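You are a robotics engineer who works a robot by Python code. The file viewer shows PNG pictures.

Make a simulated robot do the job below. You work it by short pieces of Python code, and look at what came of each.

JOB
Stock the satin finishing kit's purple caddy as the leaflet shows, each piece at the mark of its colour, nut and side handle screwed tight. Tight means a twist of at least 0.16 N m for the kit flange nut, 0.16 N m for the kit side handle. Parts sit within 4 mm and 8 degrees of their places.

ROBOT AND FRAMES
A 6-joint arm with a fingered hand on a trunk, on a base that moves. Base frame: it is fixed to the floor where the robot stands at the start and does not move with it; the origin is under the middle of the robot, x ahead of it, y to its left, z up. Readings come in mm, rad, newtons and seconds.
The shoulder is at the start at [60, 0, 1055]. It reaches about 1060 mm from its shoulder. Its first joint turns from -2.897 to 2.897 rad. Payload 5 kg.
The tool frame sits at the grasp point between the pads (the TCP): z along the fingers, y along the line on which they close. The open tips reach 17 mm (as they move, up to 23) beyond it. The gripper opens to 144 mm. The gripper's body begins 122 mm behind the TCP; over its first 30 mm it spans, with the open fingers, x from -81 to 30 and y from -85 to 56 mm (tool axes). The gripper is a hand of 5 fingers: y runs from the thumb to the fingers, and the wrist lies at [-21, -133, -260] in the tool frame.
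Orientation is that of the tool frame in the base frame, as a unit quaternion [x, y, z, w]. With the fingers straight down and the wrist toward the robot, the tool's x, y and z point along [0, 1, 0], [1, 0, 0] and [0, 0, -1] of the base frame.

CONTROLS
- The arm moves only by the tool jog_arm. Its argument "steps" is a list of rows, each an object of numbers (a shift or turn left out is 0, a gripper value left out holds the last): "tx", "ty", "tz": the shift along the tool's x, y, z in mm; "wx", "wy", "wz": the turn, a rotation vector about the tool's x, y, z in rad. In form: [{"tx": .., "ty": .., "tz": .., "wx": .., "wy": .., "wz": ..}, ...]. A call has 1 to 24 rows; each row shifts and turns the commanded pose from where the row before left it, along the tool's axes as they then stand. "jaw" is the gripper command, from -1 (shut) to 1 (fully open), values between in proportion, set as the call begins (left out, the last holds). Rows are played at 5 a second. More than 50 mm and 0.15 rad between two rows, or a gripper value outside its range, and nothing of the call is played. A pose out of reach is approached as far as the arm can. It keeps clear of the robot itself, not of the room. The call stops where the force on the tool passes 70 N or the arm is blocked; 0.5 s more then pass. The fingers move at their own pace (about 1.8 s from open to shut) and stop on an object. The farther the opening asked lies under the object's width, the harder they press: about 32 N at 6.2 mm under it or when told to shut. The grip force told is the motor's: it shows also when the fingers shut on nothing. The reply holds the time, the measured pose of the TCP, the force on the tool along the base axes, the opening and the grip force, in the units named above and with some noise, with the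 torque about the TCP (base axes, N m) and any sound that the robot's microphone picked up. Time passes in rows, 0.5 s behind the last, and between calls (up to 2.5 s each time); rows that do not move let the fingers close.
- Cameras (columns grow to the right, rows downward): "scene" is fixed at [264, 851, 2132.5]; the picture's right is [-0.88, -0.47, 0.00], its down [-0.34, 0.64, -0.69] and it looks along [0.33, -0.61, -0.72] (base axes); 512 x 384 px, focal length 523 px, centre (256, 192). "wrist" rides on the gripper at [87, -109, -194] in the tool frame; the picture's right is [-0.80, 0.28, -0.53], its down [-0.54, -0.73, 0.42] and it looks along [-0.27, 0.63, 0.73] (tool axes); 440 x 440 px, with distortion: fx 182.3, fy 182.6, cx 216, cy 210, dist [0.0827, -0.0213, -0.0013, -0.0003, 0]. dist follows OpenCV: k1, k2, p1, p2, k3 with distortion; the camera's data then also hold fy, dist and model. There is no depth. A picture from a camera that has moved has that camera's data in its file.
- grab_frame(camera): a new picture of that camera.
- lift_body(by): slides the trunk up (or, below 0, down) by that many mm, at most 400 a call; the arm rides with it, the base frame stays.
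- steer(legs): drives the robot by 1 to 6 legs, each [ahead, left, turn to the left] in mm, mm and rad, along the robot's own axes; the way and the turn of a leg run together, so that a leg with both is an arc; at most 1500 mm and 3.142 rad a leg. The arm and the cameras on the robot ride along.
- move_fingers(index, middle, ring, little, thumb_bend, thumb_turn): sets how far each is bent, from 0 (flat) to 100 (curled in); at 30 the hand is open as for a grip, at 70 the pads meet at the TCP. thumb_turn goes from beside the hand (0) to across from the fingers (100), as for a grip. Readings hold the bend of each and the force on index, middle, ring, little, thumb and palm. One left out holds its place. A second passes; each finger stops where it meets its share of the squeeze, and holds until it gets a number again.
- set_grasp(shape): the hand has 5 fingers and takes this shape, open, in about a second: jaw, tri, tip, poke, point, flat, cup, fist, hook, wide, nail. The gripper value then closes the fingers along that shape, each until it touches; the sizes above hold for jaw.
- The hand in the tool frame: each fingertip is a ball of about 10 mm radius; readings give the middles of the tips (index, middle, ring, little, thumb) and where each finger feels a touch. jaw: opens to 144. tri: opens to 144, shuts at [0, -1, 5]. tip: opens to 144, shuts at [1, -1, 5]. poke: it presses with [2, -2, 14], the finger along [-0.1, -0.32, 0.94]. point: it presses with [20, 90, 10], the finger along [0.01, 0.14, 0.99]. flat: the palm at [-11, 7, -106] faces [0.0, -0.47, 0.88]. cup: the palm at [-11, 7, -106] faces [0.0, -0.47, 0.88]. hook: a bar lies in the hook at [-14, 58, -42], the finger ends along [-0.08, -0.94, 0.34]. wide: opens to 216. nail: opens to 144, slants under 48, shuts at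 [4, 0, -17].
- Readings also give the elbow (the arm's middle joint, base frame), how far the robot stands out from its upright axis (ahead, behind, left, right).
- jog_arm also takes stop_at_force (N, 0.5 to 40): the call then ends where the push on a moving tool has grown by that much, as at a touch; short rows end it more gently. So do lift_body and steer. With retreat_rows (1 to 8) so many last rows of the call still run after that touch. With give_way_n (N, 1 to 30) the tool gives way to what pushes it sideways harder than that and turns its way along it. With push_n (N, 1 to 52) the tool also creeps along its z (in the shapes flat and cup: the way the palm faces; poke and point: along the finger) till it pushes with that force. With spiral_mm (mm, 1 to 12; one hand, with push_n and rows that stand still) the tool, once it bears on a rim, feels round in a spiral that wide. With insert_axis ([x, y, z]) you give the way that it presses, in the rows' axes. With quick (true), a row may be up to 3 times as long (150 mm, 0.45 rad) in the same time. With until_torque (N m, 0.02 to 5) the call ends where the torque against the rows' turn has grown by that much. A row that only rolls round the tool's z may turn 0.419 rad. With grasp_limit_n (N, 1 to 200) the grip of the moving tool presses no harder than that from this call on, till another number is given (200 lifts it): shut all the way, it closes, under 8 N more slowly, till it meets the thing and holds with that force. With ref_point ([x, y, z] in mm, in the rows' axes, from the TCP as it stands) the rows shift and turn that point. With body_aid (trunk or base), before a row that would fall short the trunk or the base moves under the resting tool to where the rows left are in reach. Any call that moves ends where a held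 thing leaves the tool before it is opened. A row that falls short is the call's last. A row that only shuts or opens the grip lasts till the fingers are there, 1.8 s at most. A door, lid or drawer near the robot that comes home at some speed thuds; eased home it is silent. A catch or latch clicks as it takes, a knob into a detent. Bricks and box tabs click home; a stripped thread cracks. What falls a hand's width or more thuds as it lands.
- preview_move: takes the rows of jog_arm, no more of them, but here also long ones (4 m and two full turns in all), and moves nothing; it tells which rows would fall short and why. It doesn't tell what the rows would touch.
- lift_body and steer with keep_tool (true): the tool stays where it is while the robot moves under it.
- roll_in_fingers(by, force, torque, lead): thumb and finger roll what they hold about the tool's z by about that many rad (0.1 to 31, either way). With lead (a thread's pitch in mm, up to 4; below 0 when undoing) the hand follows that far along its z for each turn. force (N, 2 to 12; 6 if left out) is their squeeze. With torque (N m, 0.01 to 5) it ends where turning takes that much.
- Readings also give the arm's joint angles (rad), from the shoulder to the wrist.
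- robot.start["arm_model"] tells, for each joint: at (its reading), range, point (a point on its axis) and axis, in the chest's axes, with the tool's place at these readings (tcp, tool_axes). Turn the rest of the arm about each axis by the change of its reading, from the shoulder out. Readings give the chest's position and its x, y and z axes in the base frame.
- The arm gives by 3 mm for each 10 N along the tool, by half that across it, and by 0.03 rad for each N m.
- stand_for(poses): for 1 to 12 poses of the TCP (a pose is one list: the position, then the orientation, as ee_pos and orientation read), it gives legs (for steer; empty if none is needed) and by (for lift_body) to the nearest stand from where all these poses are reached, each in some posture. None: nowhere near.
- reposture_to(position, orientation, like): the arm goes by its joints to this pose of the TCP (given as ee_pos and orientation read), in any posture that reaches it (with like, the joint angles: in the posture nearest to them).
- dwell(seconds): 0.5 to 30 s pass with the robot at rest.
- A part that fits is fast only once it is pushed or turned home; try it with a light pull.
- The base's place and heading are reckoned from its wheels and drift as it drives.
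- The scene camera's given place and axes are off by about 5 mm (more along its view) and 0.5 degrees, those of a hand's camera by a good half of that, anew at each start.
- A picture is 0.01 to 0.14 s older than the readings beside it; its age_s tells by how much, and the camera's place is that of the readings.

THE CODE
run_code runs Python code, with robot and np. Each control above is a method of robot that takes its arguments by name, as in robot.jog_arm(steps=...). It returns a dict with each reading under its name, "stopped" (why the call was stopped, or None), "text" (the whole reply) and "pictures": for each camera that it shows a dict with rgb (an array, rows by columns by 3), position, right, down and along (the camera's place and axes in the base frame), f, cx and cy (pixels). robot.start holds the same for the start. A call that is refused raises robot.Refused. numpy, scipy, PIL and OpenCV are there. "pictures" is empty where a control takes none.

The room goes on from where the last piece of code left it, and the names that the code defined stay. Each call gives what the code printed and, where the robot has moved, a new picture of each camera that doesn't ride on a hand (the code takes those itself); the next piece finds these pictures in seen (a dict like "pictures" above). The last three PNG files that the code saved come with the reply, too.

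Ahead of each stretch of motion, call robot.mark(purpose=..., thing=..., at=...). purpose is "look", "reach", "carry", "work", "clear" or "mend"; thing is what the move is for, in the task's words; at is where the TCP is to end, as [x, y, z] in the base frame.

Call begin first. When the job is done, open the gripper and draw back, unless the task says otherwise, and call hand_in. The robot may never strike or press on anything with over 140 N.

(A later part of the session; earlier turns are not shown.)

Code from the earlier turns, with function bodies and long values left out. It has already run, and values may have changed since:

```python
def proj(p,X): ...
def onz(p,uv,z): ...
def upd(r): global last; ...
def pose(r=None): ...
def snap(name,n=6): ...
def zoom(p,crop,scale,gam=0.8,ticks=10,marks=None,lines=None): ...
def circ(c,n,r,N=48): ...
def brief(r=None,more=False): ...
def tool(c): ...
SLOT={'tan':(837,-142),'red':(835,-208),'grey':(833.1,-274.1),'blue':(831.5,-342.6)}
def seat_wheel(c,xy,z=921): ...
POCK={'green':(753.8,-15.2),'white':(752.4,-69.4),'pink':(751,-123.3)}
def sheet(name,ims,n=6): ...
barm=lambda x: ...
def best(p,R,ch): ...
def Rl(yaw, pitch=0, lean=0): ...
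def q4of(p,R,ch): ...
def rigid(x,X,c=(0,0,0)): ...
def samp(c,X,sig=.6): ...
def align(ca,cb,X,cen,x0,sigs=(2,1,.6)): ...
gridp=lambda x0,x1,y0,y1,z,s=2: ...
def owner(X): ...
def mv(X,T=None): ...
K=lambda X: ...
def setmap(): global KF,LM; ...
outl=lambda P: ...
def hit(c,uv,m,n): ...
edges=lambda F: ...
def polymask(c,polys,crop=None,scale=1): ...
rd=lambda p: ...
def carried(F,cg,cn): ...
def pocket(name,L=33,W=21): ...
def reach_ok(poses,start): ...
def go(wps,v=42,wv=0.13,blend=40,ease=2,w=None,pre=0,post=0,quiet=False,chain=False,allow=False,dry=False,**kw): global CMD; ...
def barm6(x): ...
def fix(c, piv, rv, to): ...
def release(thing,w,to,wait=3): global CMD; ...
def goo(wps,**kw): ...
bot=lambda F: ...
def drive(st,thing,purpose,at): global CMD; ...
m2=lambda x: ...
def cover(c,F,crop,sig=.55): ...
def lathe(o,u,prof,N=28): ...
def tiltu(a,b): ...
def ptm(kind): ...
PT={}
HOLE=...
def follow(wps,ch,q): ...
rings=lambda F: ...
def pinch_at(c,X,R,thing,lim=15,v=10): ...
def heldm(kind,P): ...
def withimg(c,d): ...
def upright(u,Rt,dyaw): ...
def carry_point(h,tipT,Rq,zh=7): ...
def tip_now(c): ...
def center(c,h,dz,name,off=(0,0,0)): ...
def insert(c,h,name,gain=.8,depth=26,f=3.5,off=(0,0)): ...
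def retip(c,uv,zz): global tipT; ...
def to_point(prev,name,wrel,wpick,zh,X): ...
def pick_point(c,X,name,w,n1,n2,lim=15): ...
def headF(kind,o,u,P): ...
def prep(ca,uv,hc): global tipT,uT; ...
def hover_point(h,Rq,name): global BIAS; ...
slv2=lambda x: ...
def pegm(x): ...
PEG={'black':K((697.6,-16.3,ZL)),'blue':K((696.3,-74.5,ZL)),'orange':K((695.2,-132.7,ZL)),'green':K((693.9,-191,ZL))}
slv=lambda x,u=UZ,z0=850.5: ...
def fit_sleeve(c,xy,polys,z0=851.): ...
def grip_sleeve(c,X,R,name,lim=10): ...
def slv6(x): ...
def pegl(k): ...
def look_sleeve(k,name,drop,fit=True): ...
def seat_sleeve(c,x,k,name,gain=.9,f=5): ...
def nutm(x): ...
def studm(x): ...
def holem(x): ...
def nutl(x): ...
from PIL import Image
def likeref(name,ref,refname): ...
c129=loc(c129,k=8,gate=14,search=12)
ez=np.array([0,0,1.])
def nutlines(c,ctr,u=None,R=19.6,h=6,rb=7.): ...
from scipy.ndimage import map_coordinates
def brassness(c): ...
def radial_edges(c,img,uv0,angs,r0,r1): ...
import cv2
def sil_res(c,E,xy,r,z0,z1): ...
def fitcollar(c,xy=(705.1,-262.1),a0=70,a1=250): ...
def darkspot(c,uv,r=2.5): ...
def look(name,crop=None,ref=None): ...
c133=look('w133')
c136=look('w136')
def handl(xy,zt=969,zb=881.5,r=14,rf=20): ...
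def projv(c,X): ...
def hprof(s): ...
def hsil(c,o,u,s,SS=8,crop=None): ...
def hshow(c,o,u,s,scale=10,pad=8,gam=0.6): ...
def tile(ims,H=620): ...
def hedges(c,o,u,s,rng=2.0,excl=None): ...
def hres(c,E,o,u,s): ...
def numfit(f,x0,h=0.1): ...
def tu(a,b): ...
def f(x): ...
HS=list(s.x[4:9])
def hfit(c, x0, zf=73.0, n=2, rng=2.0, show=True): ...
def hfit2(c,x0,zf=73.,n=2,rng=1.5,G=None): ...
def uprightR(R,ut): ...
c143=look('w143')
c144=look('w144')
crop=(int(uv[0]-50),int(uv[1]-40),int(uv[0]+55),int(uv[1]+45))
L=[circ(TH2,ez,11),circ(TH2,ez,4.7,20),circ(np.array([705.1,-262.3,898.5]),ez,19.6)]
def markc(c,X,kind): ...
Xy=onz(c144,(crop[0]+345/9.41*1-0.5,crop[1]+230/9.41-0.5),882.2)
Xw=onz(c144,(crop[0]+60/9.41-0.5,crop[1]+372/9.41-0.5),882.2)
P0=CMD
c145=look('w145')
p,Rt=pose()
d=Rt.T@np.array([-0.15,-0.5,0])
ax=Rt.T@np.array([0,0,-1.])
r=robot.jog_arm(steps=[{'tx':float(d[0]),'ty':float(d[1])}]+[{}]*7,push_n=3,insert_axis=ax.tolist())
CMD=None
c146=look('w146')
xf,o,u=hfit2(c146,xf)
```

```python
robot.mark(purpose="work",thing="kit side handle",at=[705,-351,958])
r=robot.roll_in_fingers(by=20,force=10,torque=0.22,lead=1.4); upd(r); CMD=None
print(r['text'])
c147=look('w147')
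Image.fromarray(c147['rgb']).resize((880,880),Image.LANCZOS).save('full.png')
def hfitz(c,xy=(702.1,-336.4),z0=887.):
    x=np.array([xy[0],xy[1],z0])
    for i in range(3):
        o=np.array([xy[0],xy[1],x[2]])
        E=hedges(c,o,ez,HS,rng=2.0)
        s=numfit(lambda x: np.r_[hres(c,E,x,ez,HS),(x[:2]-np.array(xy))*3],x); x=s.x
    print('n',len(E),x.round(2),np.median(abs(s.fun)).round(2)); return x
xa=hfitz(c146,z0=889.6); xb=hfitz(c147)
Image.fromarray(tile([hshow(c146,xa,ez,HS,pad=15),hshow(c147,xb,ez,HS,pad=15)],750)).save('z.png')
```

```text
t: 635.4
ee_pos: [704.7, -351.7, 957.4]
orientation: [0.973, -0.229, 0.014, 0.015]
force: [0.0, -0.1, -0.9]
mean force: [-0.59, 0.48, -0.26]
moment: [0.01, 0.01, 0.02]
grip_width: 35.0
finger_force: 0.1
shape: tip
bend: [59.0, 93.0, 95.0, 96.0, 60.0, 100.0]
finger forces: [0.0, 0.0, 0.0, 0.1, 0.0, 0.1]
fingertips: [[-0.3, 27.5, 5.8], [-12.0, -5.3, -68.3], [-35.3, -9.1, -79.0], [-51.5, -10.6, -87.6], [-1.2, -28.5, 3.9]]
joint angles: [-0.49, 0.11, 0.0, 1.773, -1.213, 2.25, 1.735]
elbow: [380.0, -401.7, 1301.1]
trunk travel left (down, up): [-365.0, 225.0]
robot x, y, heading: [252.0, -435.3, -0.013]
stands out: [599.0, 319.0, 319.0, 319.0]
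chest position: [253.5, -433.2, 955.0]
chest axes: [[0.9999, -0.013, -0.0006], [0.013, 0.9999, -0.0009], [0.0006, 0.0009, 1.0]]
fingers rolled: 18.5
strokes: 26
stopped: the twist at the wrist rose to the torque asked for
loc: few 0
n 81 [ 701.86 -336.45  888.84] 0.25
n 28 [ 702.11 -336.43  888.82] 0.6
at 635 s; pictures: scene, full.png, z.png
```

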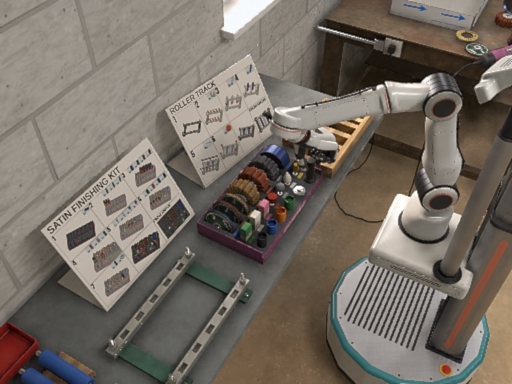

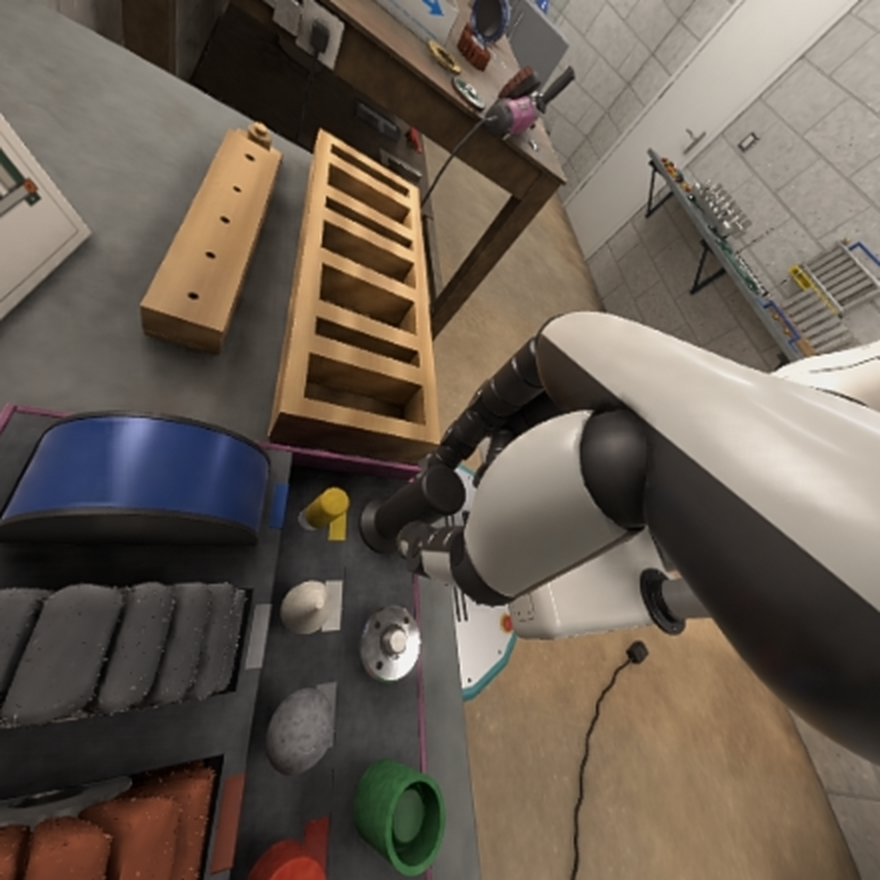

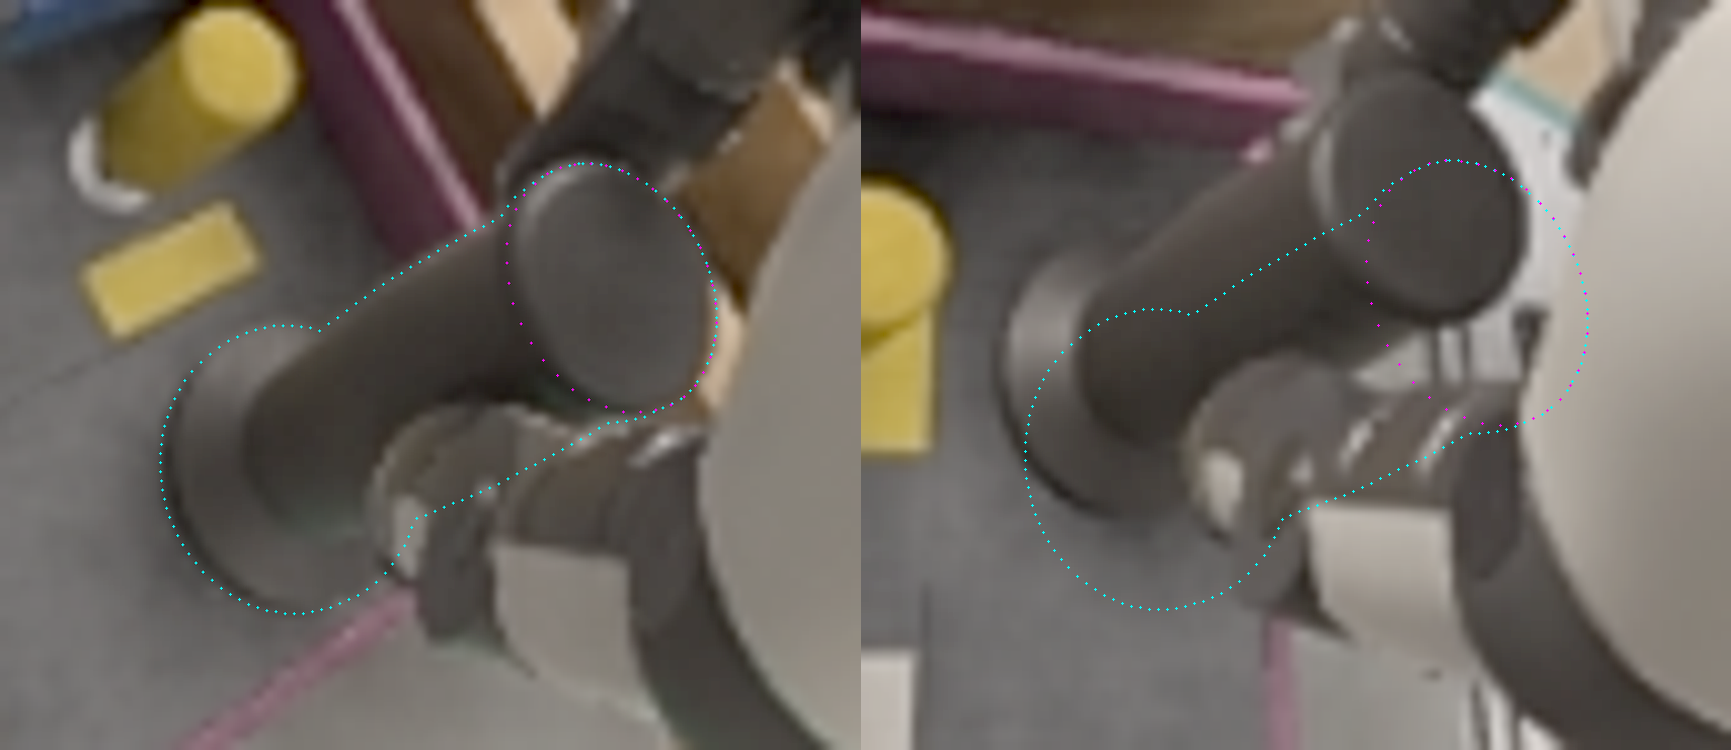

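```python
c147=likeref('w147',c146,'w146')
print(tool(c147))
x,o,u=hfit(c147,[1,-1,0,1],n=3)
pv=robot.preview_move(steps=[{'wz':0.014}]*22); print(pv['text'][:200])
robot.mark(purpose="work",thing="kit side handle",at=[704.7,-351.7,957.4])
r=robot.jog_arm(steps=[{}]*3,jaw=-1,grasp_limit_n=20); upd(r); brief(more=True)
c148=snap('w148')
Image.fromarray(tile([hshow(c147,o,u,HS,pad=15)],750)).save('z.png')
```

```text
(array([ 699.98, -334.85,  958.11]), array([[ 0.9 , -0.44,  0.02],
       [-0.44, -0.9 , -0.03],
       [ 0.03,  0.02, -1.  ]]))
n 74 x [ 0.56 -1.    1.11  0.82] med 0.15 grip [ 1.88 -0.03  4.62] map [ 702.44 -336.69  885.17] tilt [-0.55  0.74]
every row is in reach
fingertips at the last pose, as now bent (base frame): [[685.0, -372.0, 952.0], [697.0, -337.0, 1025.0], [684.0, -317.0, 1035.0], [672.0, -304.0, 1043.0], [723.0, -331.0, 953.0]]
t 637.1 p [ 704.5 -351.6  956.9] yaw -116.6 z [ 1.1 -1.9] F [-1.9, 0.4, -0.6] M [0.0, -0.01, -0.03] w 22.2 gf 20.2 ff [19.5, 0.0, 0.1, 0.1, 18.8, 0.0] STOP: 
    {'mean force': [-0.63, 0.05, -0.05], 'touch': [[1.2, 14.7, 5.1], None, None, None, [0.9, -15.5, 3.4]]}
   tips [[-0.5, 21.1, 6.1], [-11.7, -5.0, -80.8], [-35.4, -9.1, -91.5], [-52.5, -8.0, -99.0], [0.8, -23.7, 4.1]] bend [63.0, 100.0, 100.0, 100.0, 63.0, 100.0] q [-0.49, 0.11, 0.0, 1.773, -1.211, 2.248, 1.737] base [252.0, -435.3, -0.013] chest [253.4, -433.1, 955.0]
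at 637 s; pictures: scene, z.png
```

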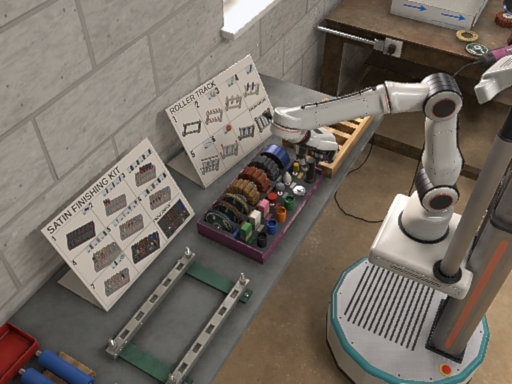

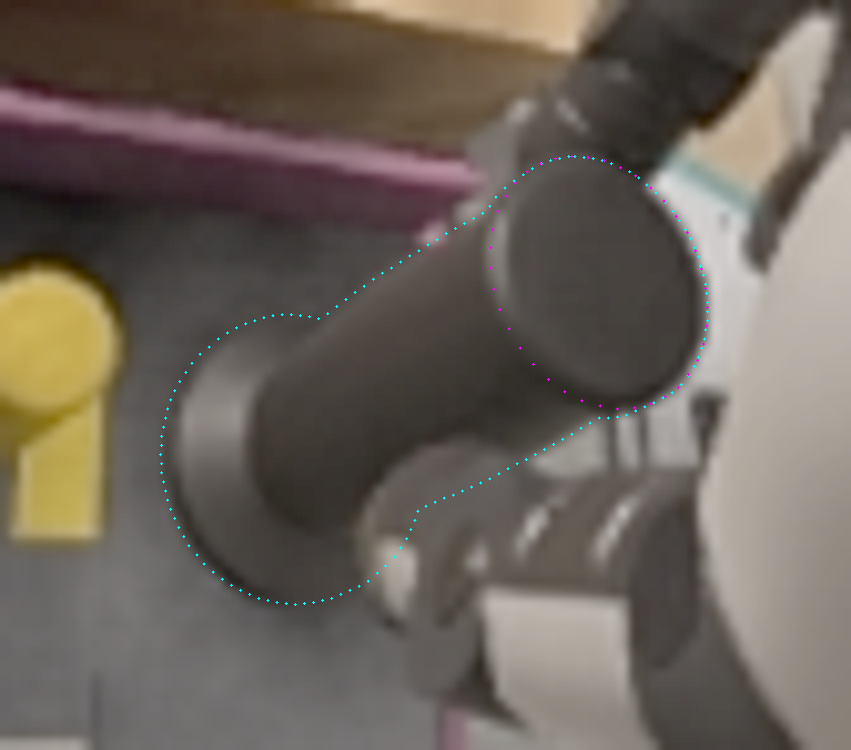

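```python
r=robot.jog_arm(steps=[{'wz':0.014}]*22,until_torque=0.24,ref_point=[1.0,-0.4,4.6]); upd(r); CMD=None
print(r['text'])
c149=snap('w149')
```

```text
t: 640.9
ee_pos: [705.0, -351.9, 957.0]
orientation: [0.955, -0.297, 0.018, 0.015]
force: [0.0, -1.3, -0.1]
moment: [-0.05, -0.02, 0.24]
grip_width: 21.5
finger_force: 20.3
shape: tip
bend: [63.0, 100.0, 100.0, 100.0, 63.0, 100.0]
finger forces: [20.4, 0.1, 0.0, 0.0, 21.0, 0.0]
fingertips: [[0.8, 21.3, 5.6], [-12.2, -2.8, -83.1], [-36.0, -6.2, -93.6], [-51.6, -7.7, -99.4], [-1.2, -24.4, 3.5]]
touch: [[0.0, 13.9, 6.2], -, -, -, [-1.7, -15.8, 4.0]]
joint angles: [-0.466, 0.141, 0.0, 1.735, -1.203, 2.314, 1.796]
elbow: [390.7, -397.8, 1299.1]
joints allow a turn about the tool's z of: [1.571, -2.269]
trunk travel left (down, up): [-365.0, 225.0]
robot x, y, heading: [252.0, -435.3, -0.013]
stands out: [607.0, 319.0, 319.0, 319.0]
chest position: [253.5, -433.2, 955.0]
chest axes: [[0.9999, -0.013, -0.0007], [0.013, 0.9999, -0.0008], [0.0007, 0.0008, 1.0]]
stopped in row 12: the torque grew by the amount asked; the commanded pose is now the measured one
at 641 s; pictures: scene
```

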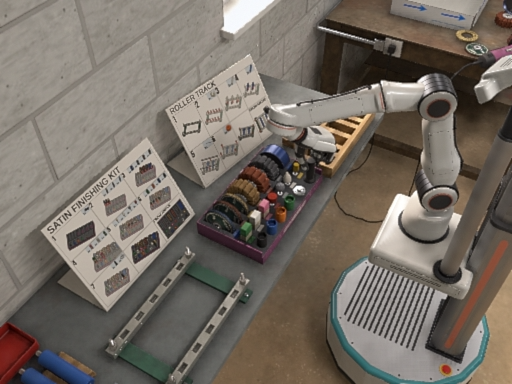

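```python
E_=np.array([640.,-270.,1130.])
P=release("kit side handle",58,E_.tolist())
brief(more=True)
wps=[(P[0]+np.array([0,0,35.]),P[1]),(P[0]+np.array([-5,5,85.]),Rl(-112)),(np.array([670.,-310.,1100.]),Rl(-70)),(E_,Rl(-25))]
go(wps,v=30,wv=0.14,chain=True,dry=True)
```

```text
t 643.0 p [ 705.2 -350.7  956.6] yaw -124.9 z [ 1.5 -2.1] F [-0.1, 0.3, 0.8] M [0.02, 0.01, 0.01] w 58.8 gf 0.0 ff [0.1, 0.1, 0.0, 0.0, 0.0, 0.1] STOP: 
    {'mean force': [-0.34, 0.05, -0.59]}
   tips [[0.3, 38.5, 4.6], [-12.2, -4.7, -66.6], [-35.7, -9.8, -78.6], [-52.4, -12.7, -88.2], [0.7, -40.9, 4.6]] bend [53.0, 93.0, 95.0, 96.0, 54.0, 100.0] q [-0.463, 0.143, 0.0, 1.733, -1.199, 2.316, 1.799] base [252.0, -435.3, -0.013] chest [253.5, -433.2, 955.0]
16 rows every row is in reach
fingertips at the last pose, as now bent (base frame): [[675.0, -286.0, 1125.0], [630.0, -279.0, 1197.0], [615.0, -298.0, 1209.0], [606.0, -312.0, 1218.0], [602.0, -252.0, 1126.0]]
at 643 s; pictures: scene
```

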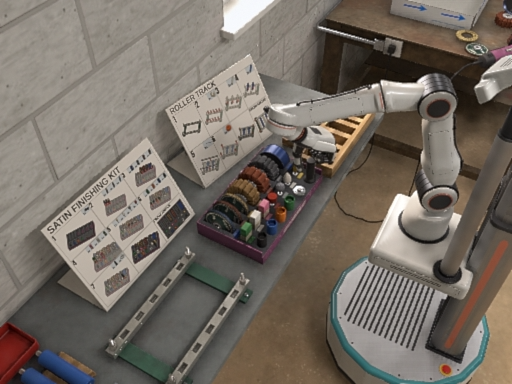

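```python
outs=[]
for cc in [c136,c129,c146,c143]:
    row=[]
    for X in [(764,-180,905),(762,-234,905),(760,-287,905),(757,-341,905)]:
        uv=proj(cc,np.array(X,float)); hw=int(36*182/np.linalg.norm(np.array(X)-cc['position']))+3
        cr=(max(0,int(uv[0]-hw)),int(uv[1]-hw),max(0,int(uv[0]-hw))+2*hw,int(uv[1]+hw))
        a=Image.fromarray(cc['rgb'][cr[1]:cr[3],cr[0]:cr[2]]).resize((380,380),Image.BICUBIC)
        row.append((255*(np.array(a)/255.)**0.65).astype(np.uint8))
    outs.append(np.hstack(row))
Image.fromarray(np.vstack(outs)).save('z.png')
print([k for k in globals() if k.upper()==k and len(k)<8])
```

```text
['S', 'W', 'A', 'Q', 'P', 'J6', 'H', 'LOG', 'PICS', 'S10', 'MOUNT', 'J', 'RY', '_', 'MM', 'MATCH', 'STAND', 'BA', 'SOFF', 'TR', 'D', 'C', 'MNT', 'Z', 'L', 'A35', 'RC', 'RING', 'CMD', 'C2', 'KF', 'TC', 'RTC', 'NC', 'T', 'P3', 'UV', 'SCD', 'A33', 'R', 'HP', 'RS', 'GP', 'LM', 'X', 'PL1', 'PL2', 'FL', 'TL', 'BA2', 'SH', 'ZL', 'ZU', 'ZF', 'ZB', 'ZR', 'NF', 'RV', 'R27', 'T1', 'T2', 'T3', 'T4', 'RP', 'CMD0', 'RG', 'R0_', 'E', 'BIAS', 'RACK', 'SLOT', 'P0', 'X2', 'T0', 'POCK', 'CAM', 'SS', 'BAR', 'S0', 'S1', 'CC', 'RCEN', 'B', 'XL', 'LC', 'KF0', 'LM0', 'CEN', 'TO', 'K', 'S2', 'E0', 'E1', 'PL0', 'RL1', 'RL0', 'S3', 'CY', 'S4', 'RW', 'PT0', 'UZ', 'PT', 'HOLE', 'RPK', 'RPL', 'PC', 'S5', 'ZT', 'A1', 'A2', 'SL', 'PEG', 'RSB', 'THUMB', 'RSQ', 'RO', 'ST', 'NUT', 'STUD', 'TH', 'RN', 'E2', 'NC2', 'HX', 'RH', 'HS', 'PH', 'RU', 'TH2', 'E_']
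at 643 s; pictures: z.png
```

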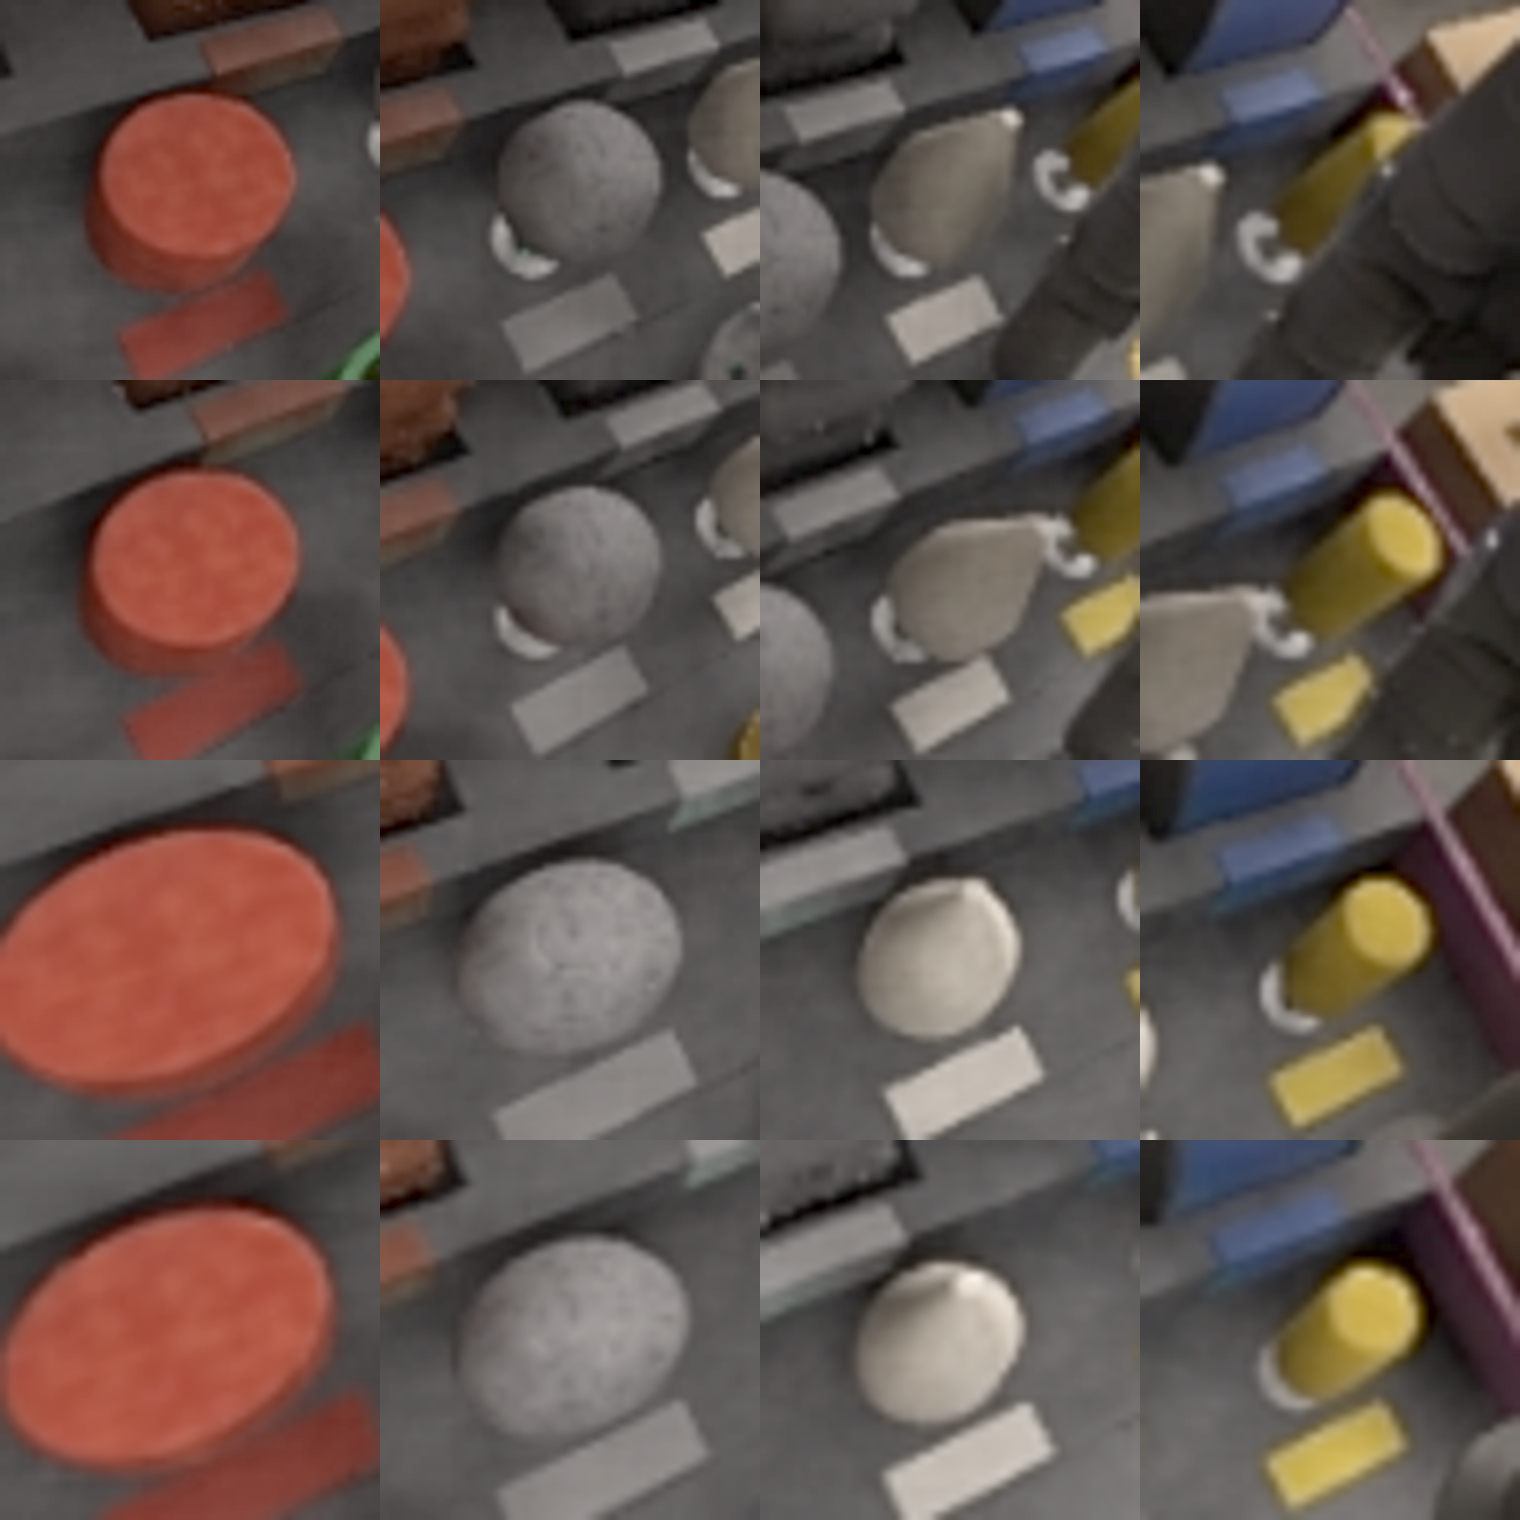

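```python
print(PT); print(HOLE)
def cylsil(c,x):
    u=tu(x[5],x[6]); o=np.array([x[0],x[1],x[2]])
    return cv2.convexHull(np.vstack([projv(c,circ(o,u,x[4],72)),projv(c,circ(o+u*x[3],u,x[4],72))]).astype(np.float32))
def cyledges(c,x,img,rng=3):
    h=cylsil(c,x)[:,0].astype(float); ctr=h.mean(0); out=[]
    hh=np.vstack([h,h[:1]]); s=np.r_[0,np.cumsum(np.linalg.norm(np.diff(hh,axis=0),axis=1))]
    t=np.arange(0,s[-1],1.5); P=np.c_[np.interp(t,s,hh[:,0]),np.interp(t,s,hh[:,1])]
    for i in range(len(P)):
        tt=P[(i+1)%len(P)]-P[i-1]; n=np.array([-tt[1],tt[0]])/np.linalg.norm(tt)
        if n@(P[i]-ctr)<0: n=-n
        rr=np.arange(-rng,rng+.01,.1); Q=P[i]+rr[:,None]*n
        if Q.min()<2 or Q.max()>437: continue
        v=map_coordinates(img,[Q[:,1],Q[:,0]],order=3); d=-np.gradient(v)*10; k=np.argmax(d)
        if 1<k<len(rr)-2 and d[k]>10 and v[-1]<0.35*v[0]: out.append(Q[k])
    return np.array(out)
def cylfit(cams,x0,fimg):
    x=np.array(x0,float)
    for it in range(3):
        Es=[cyledges(c,x,fimg(c['rgb'].astype(float))) for c in cams]
        def f(x):
            r=[]
            for c,E in zip(cams,Es):
                h=cylsil(c,x); r+= [cv2.pointPolygonTest(h,(float(e[0]),float(e[1])),True) for e in E]
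            return np.array(r)
        s=numfit(f,x); x=s.x
    print([len(e) for e in Es],x.round(1),'top',(x[2]+x[3]).round(1),np.median(abs(s.fun)).round(2)); return x
xr=cylfit([c136,c129,c133,c146,c143,c144],[764,-180,901,18,17,0,0],lambda a:a[...,0]-a[...,1])
xy_=cylfit([c129,c146,c143,c144],[757,-341,900,28,8,0,0],lambda a:a[...,1]-a[...,2])
```

```text
{'grey': array([ 854. , -511.6,  896. ,  881. ,    2.9,   14. ,   28. ]), 'yellow': array([ 849.09, -562.4 ,  895.59,  880.42,    2.66,    8.7 ,   31.44]), 'red': array([ 843.91, -611.9 ,  896.3 ,  883.  ,    3.  ,   14.65,   21.55]), 'white': array([ 840.05, -662.51,  895.4 ,  881.  ,    2.9 ,   11.99,   39.23,   12.68,    2.  ])}
{'red': array([ 764.39, -179.88,  881.8 ]), 'grey': array([ 762.23, -233.96,  881.8 ]), 'white': array([ 759.88, -287.24,  881.8 ]), 'yellow': array([ 757.92, -341.02,  881.8 ])}
[60, 61, 64, 65, 63, 65] [ 763.7 -178.6  896.6   21.4   14.8    0.1   -0.4] top 918.0 0.2
[26, 31, 29, 32] [ 755.8 -341.   895.7   30.     9.2   -0.9    1.3] top 925.7 0.12
at 643 s; pictures: none, as the robot has not moved
```

```python
robot.mark(purpose="clear",thing="kit side handle",at=E_.tolist())
r=go(wps,v=30,wv=0.14,chain=True,blend=25,ease=3,allow=True)
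print(r['stopped']); brief(more=True)
c150=look('w150')
Image.fromarray(c150['rgb']).resize((1100,1100),Image.LANCZOS).save('full.png')
s=robot.grab_frame(camera='scene')['pictures']['scene']
Image.fromarray(s['rgb'][125:275,185:345]).resize((1280,1200),Image.LANCZOS).save('s.png')
```

```text
t 647.0 p [ 639.6 -270.  1130.2] yaw -25.3 z [0.1 0.2] F [-0.3, 0.3, -1.3] M [0.02, -0.04, 0.01] w 58.8 gf 0.2 ff [0.1, 0.0, 0.0, 0.0, 0.1, 0.0] STOP: 
None
t 647.0 p [ 639.6 -270.  1130.2] yaw -25.3 z [0.1 0.2] F [-0.3, 0.3, -1.3] M [0.02, -0.04, 0.01] w 58.8 gf 0.2 ff [0.1, 0.0, 0.0, 0.0, 0.1, 0.0] STOP: 
   tips [[0.3, 38.5, 4.6], [-12.2, -4.7, -66.6], [-35.7, -9.8, -78.6], [-52.4, -12.7, -88.2], [0.7, -40.9, 4.6]] bend [53.0, 93.0, 95.0, 96.0, 54.0, 100.0] q [-0.81, -0.452, 0.0, 1.874, -1.168, 1.799, 0.656] base [252.0, -435.3, -0.013] chest [252.9, -433.4, 954.9]
loc sift 346 lm 11 caddy 2 med 0.28 shift [-3.85 10.08  0.51] rot [ 4.73 -3.52 -5.9 ] TOOL [ 634.83 -256.88 1130.26]
at 647 s; pictures: scene, full.png, s.png
```

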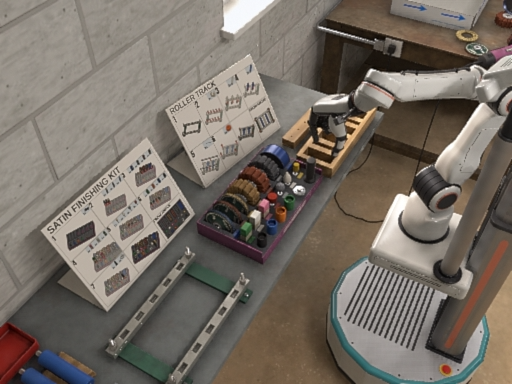

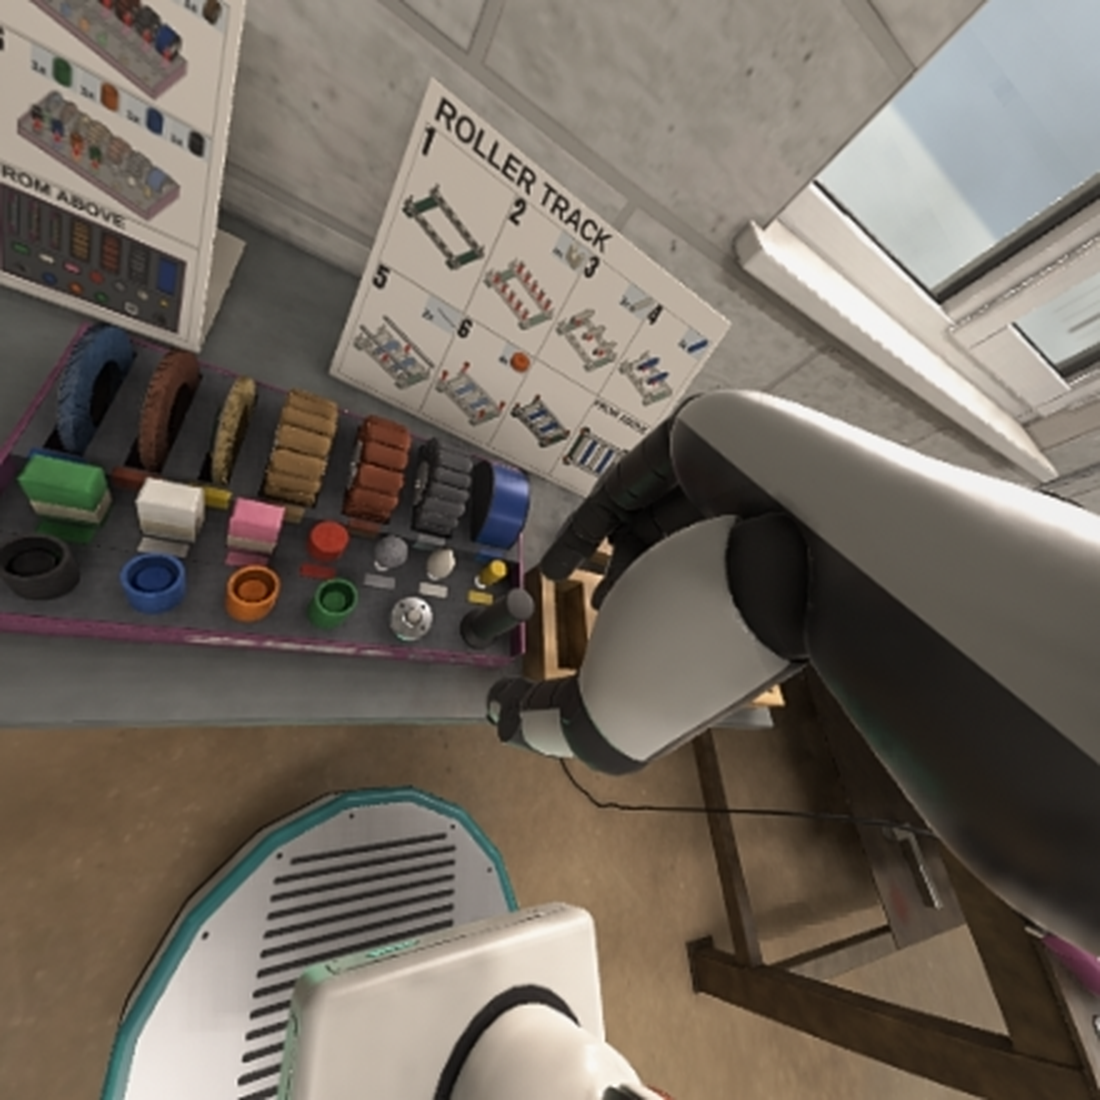

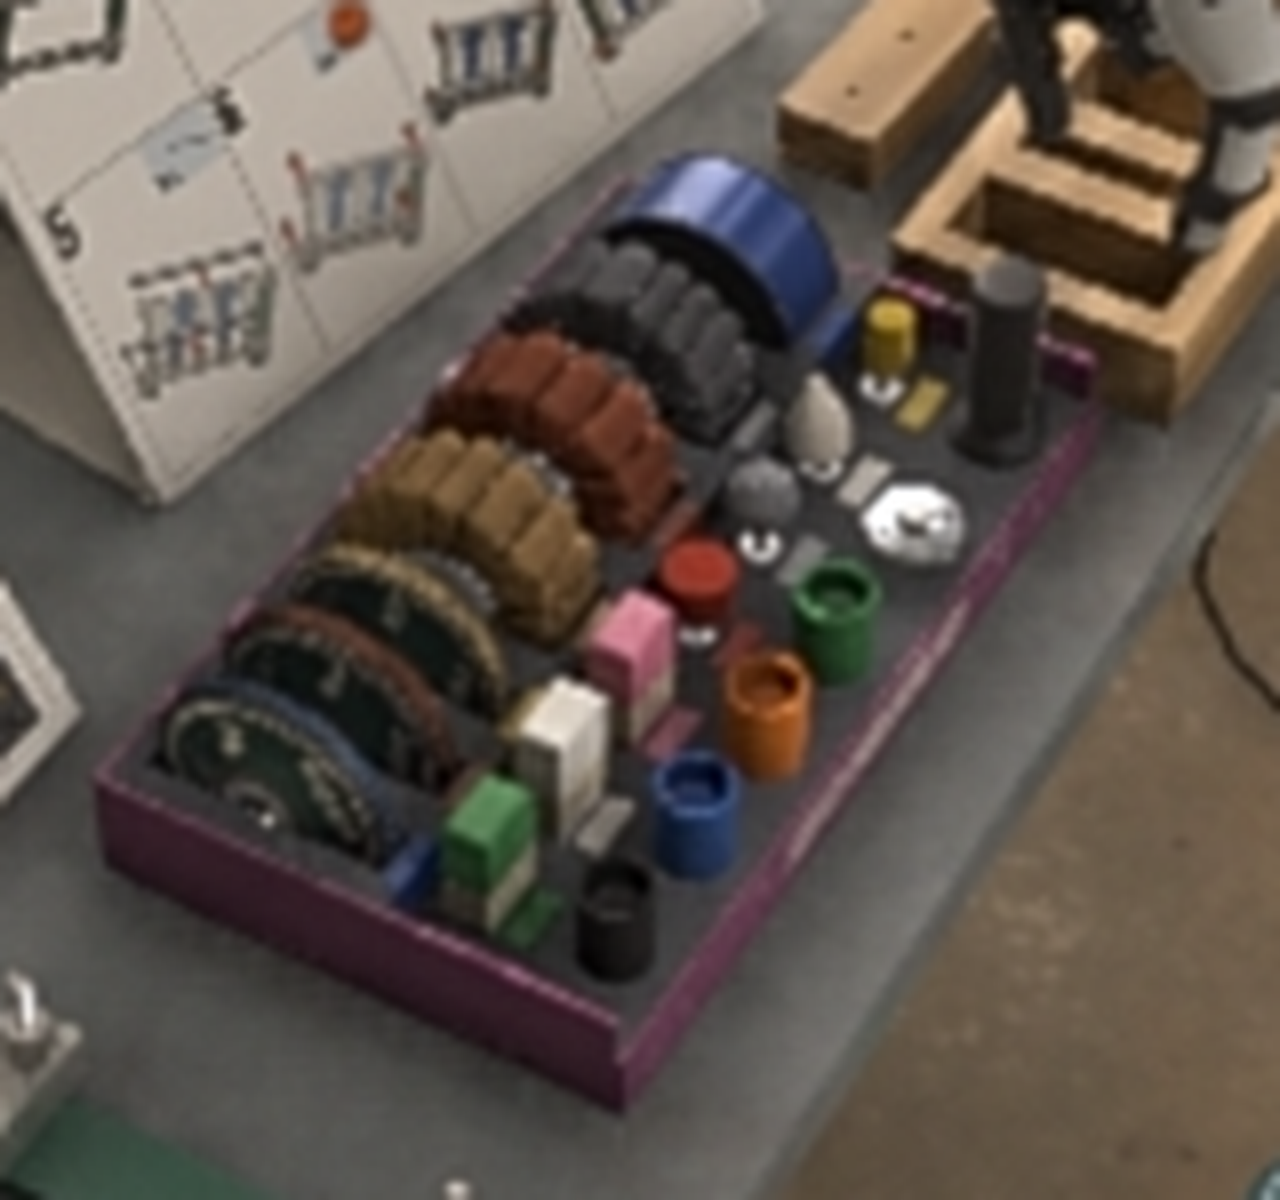

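```python
print(SLOT); print(PEG); print(POCK)
def ortho(c,z,x0=670,x1=960,y0=-400,y1=150,s=3):
    xs=np.arange(x1,x0,-1/s); ys=np.arange(y1,y0,-1/s)
    XX,YY=np.meshgrid(xs,ys,indexing='ij')
    U=projv(c,np.c_[XX.ravel(),YY.ravel(),np.full(XX.size,z)])
    im=cv2.remap(c['rgb'],U[:,0].reshape(XX.shape).astype(np.float32),U[:,1].reshape(XX.shape).astype(np.float32),cv2.INTER_CUBIC)
    return (255*(im/255.)**0.7).astype(np.uint8)
Image.fromarray(ortho(c150,903,y1=190)).save('z.png')
print(c150['position'])
```

```text
{'tan': (837, -142), 'red': (835, -208), 'grey': (833.1, -274.1), 'blue': (831.4, -342.4)}
{'black': array([716.8, -15.5, 882. ]), 'blue': array([712.74, -76.34, 882.  ]), 'orange': array([ 711.29, -133.82,  882.  ]), 'green': array([ 708.92, -192.8 ,  882.  ])}
{'green': (753.8, -15.2), 'white': (752.4, -69.4), 'pink': (751, -123.3)}
[ 570.74 -131.14 1318.98]
at 647 s; pictures: z.png
```

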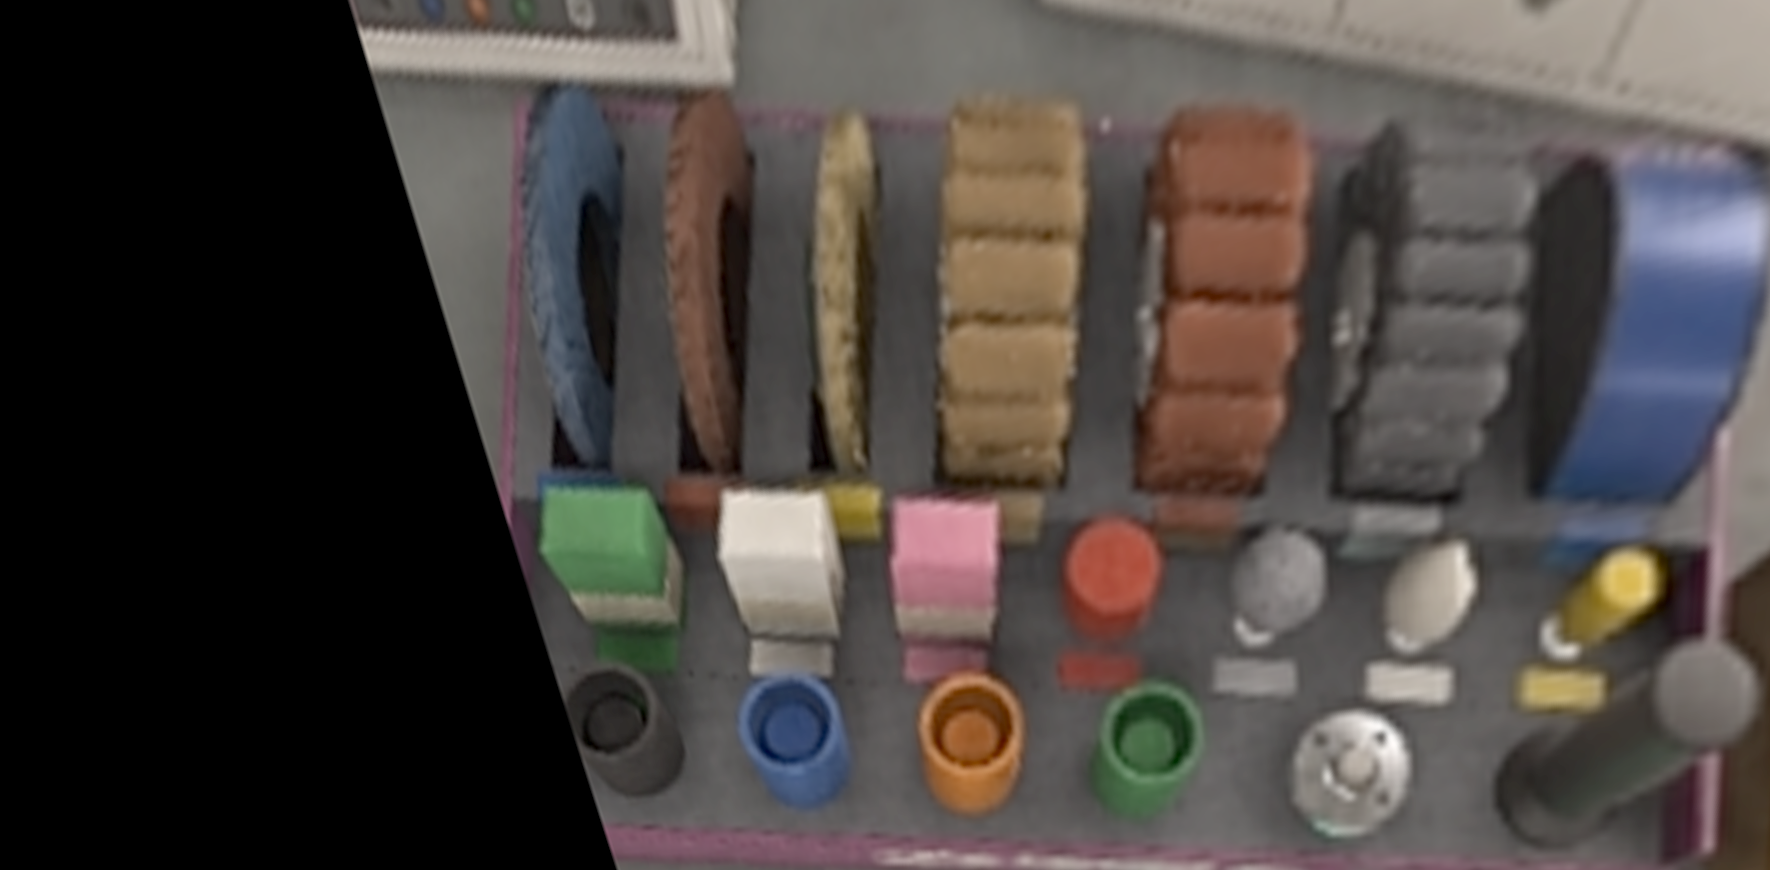

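Request:
hand_in()

```text
Handed in.
```

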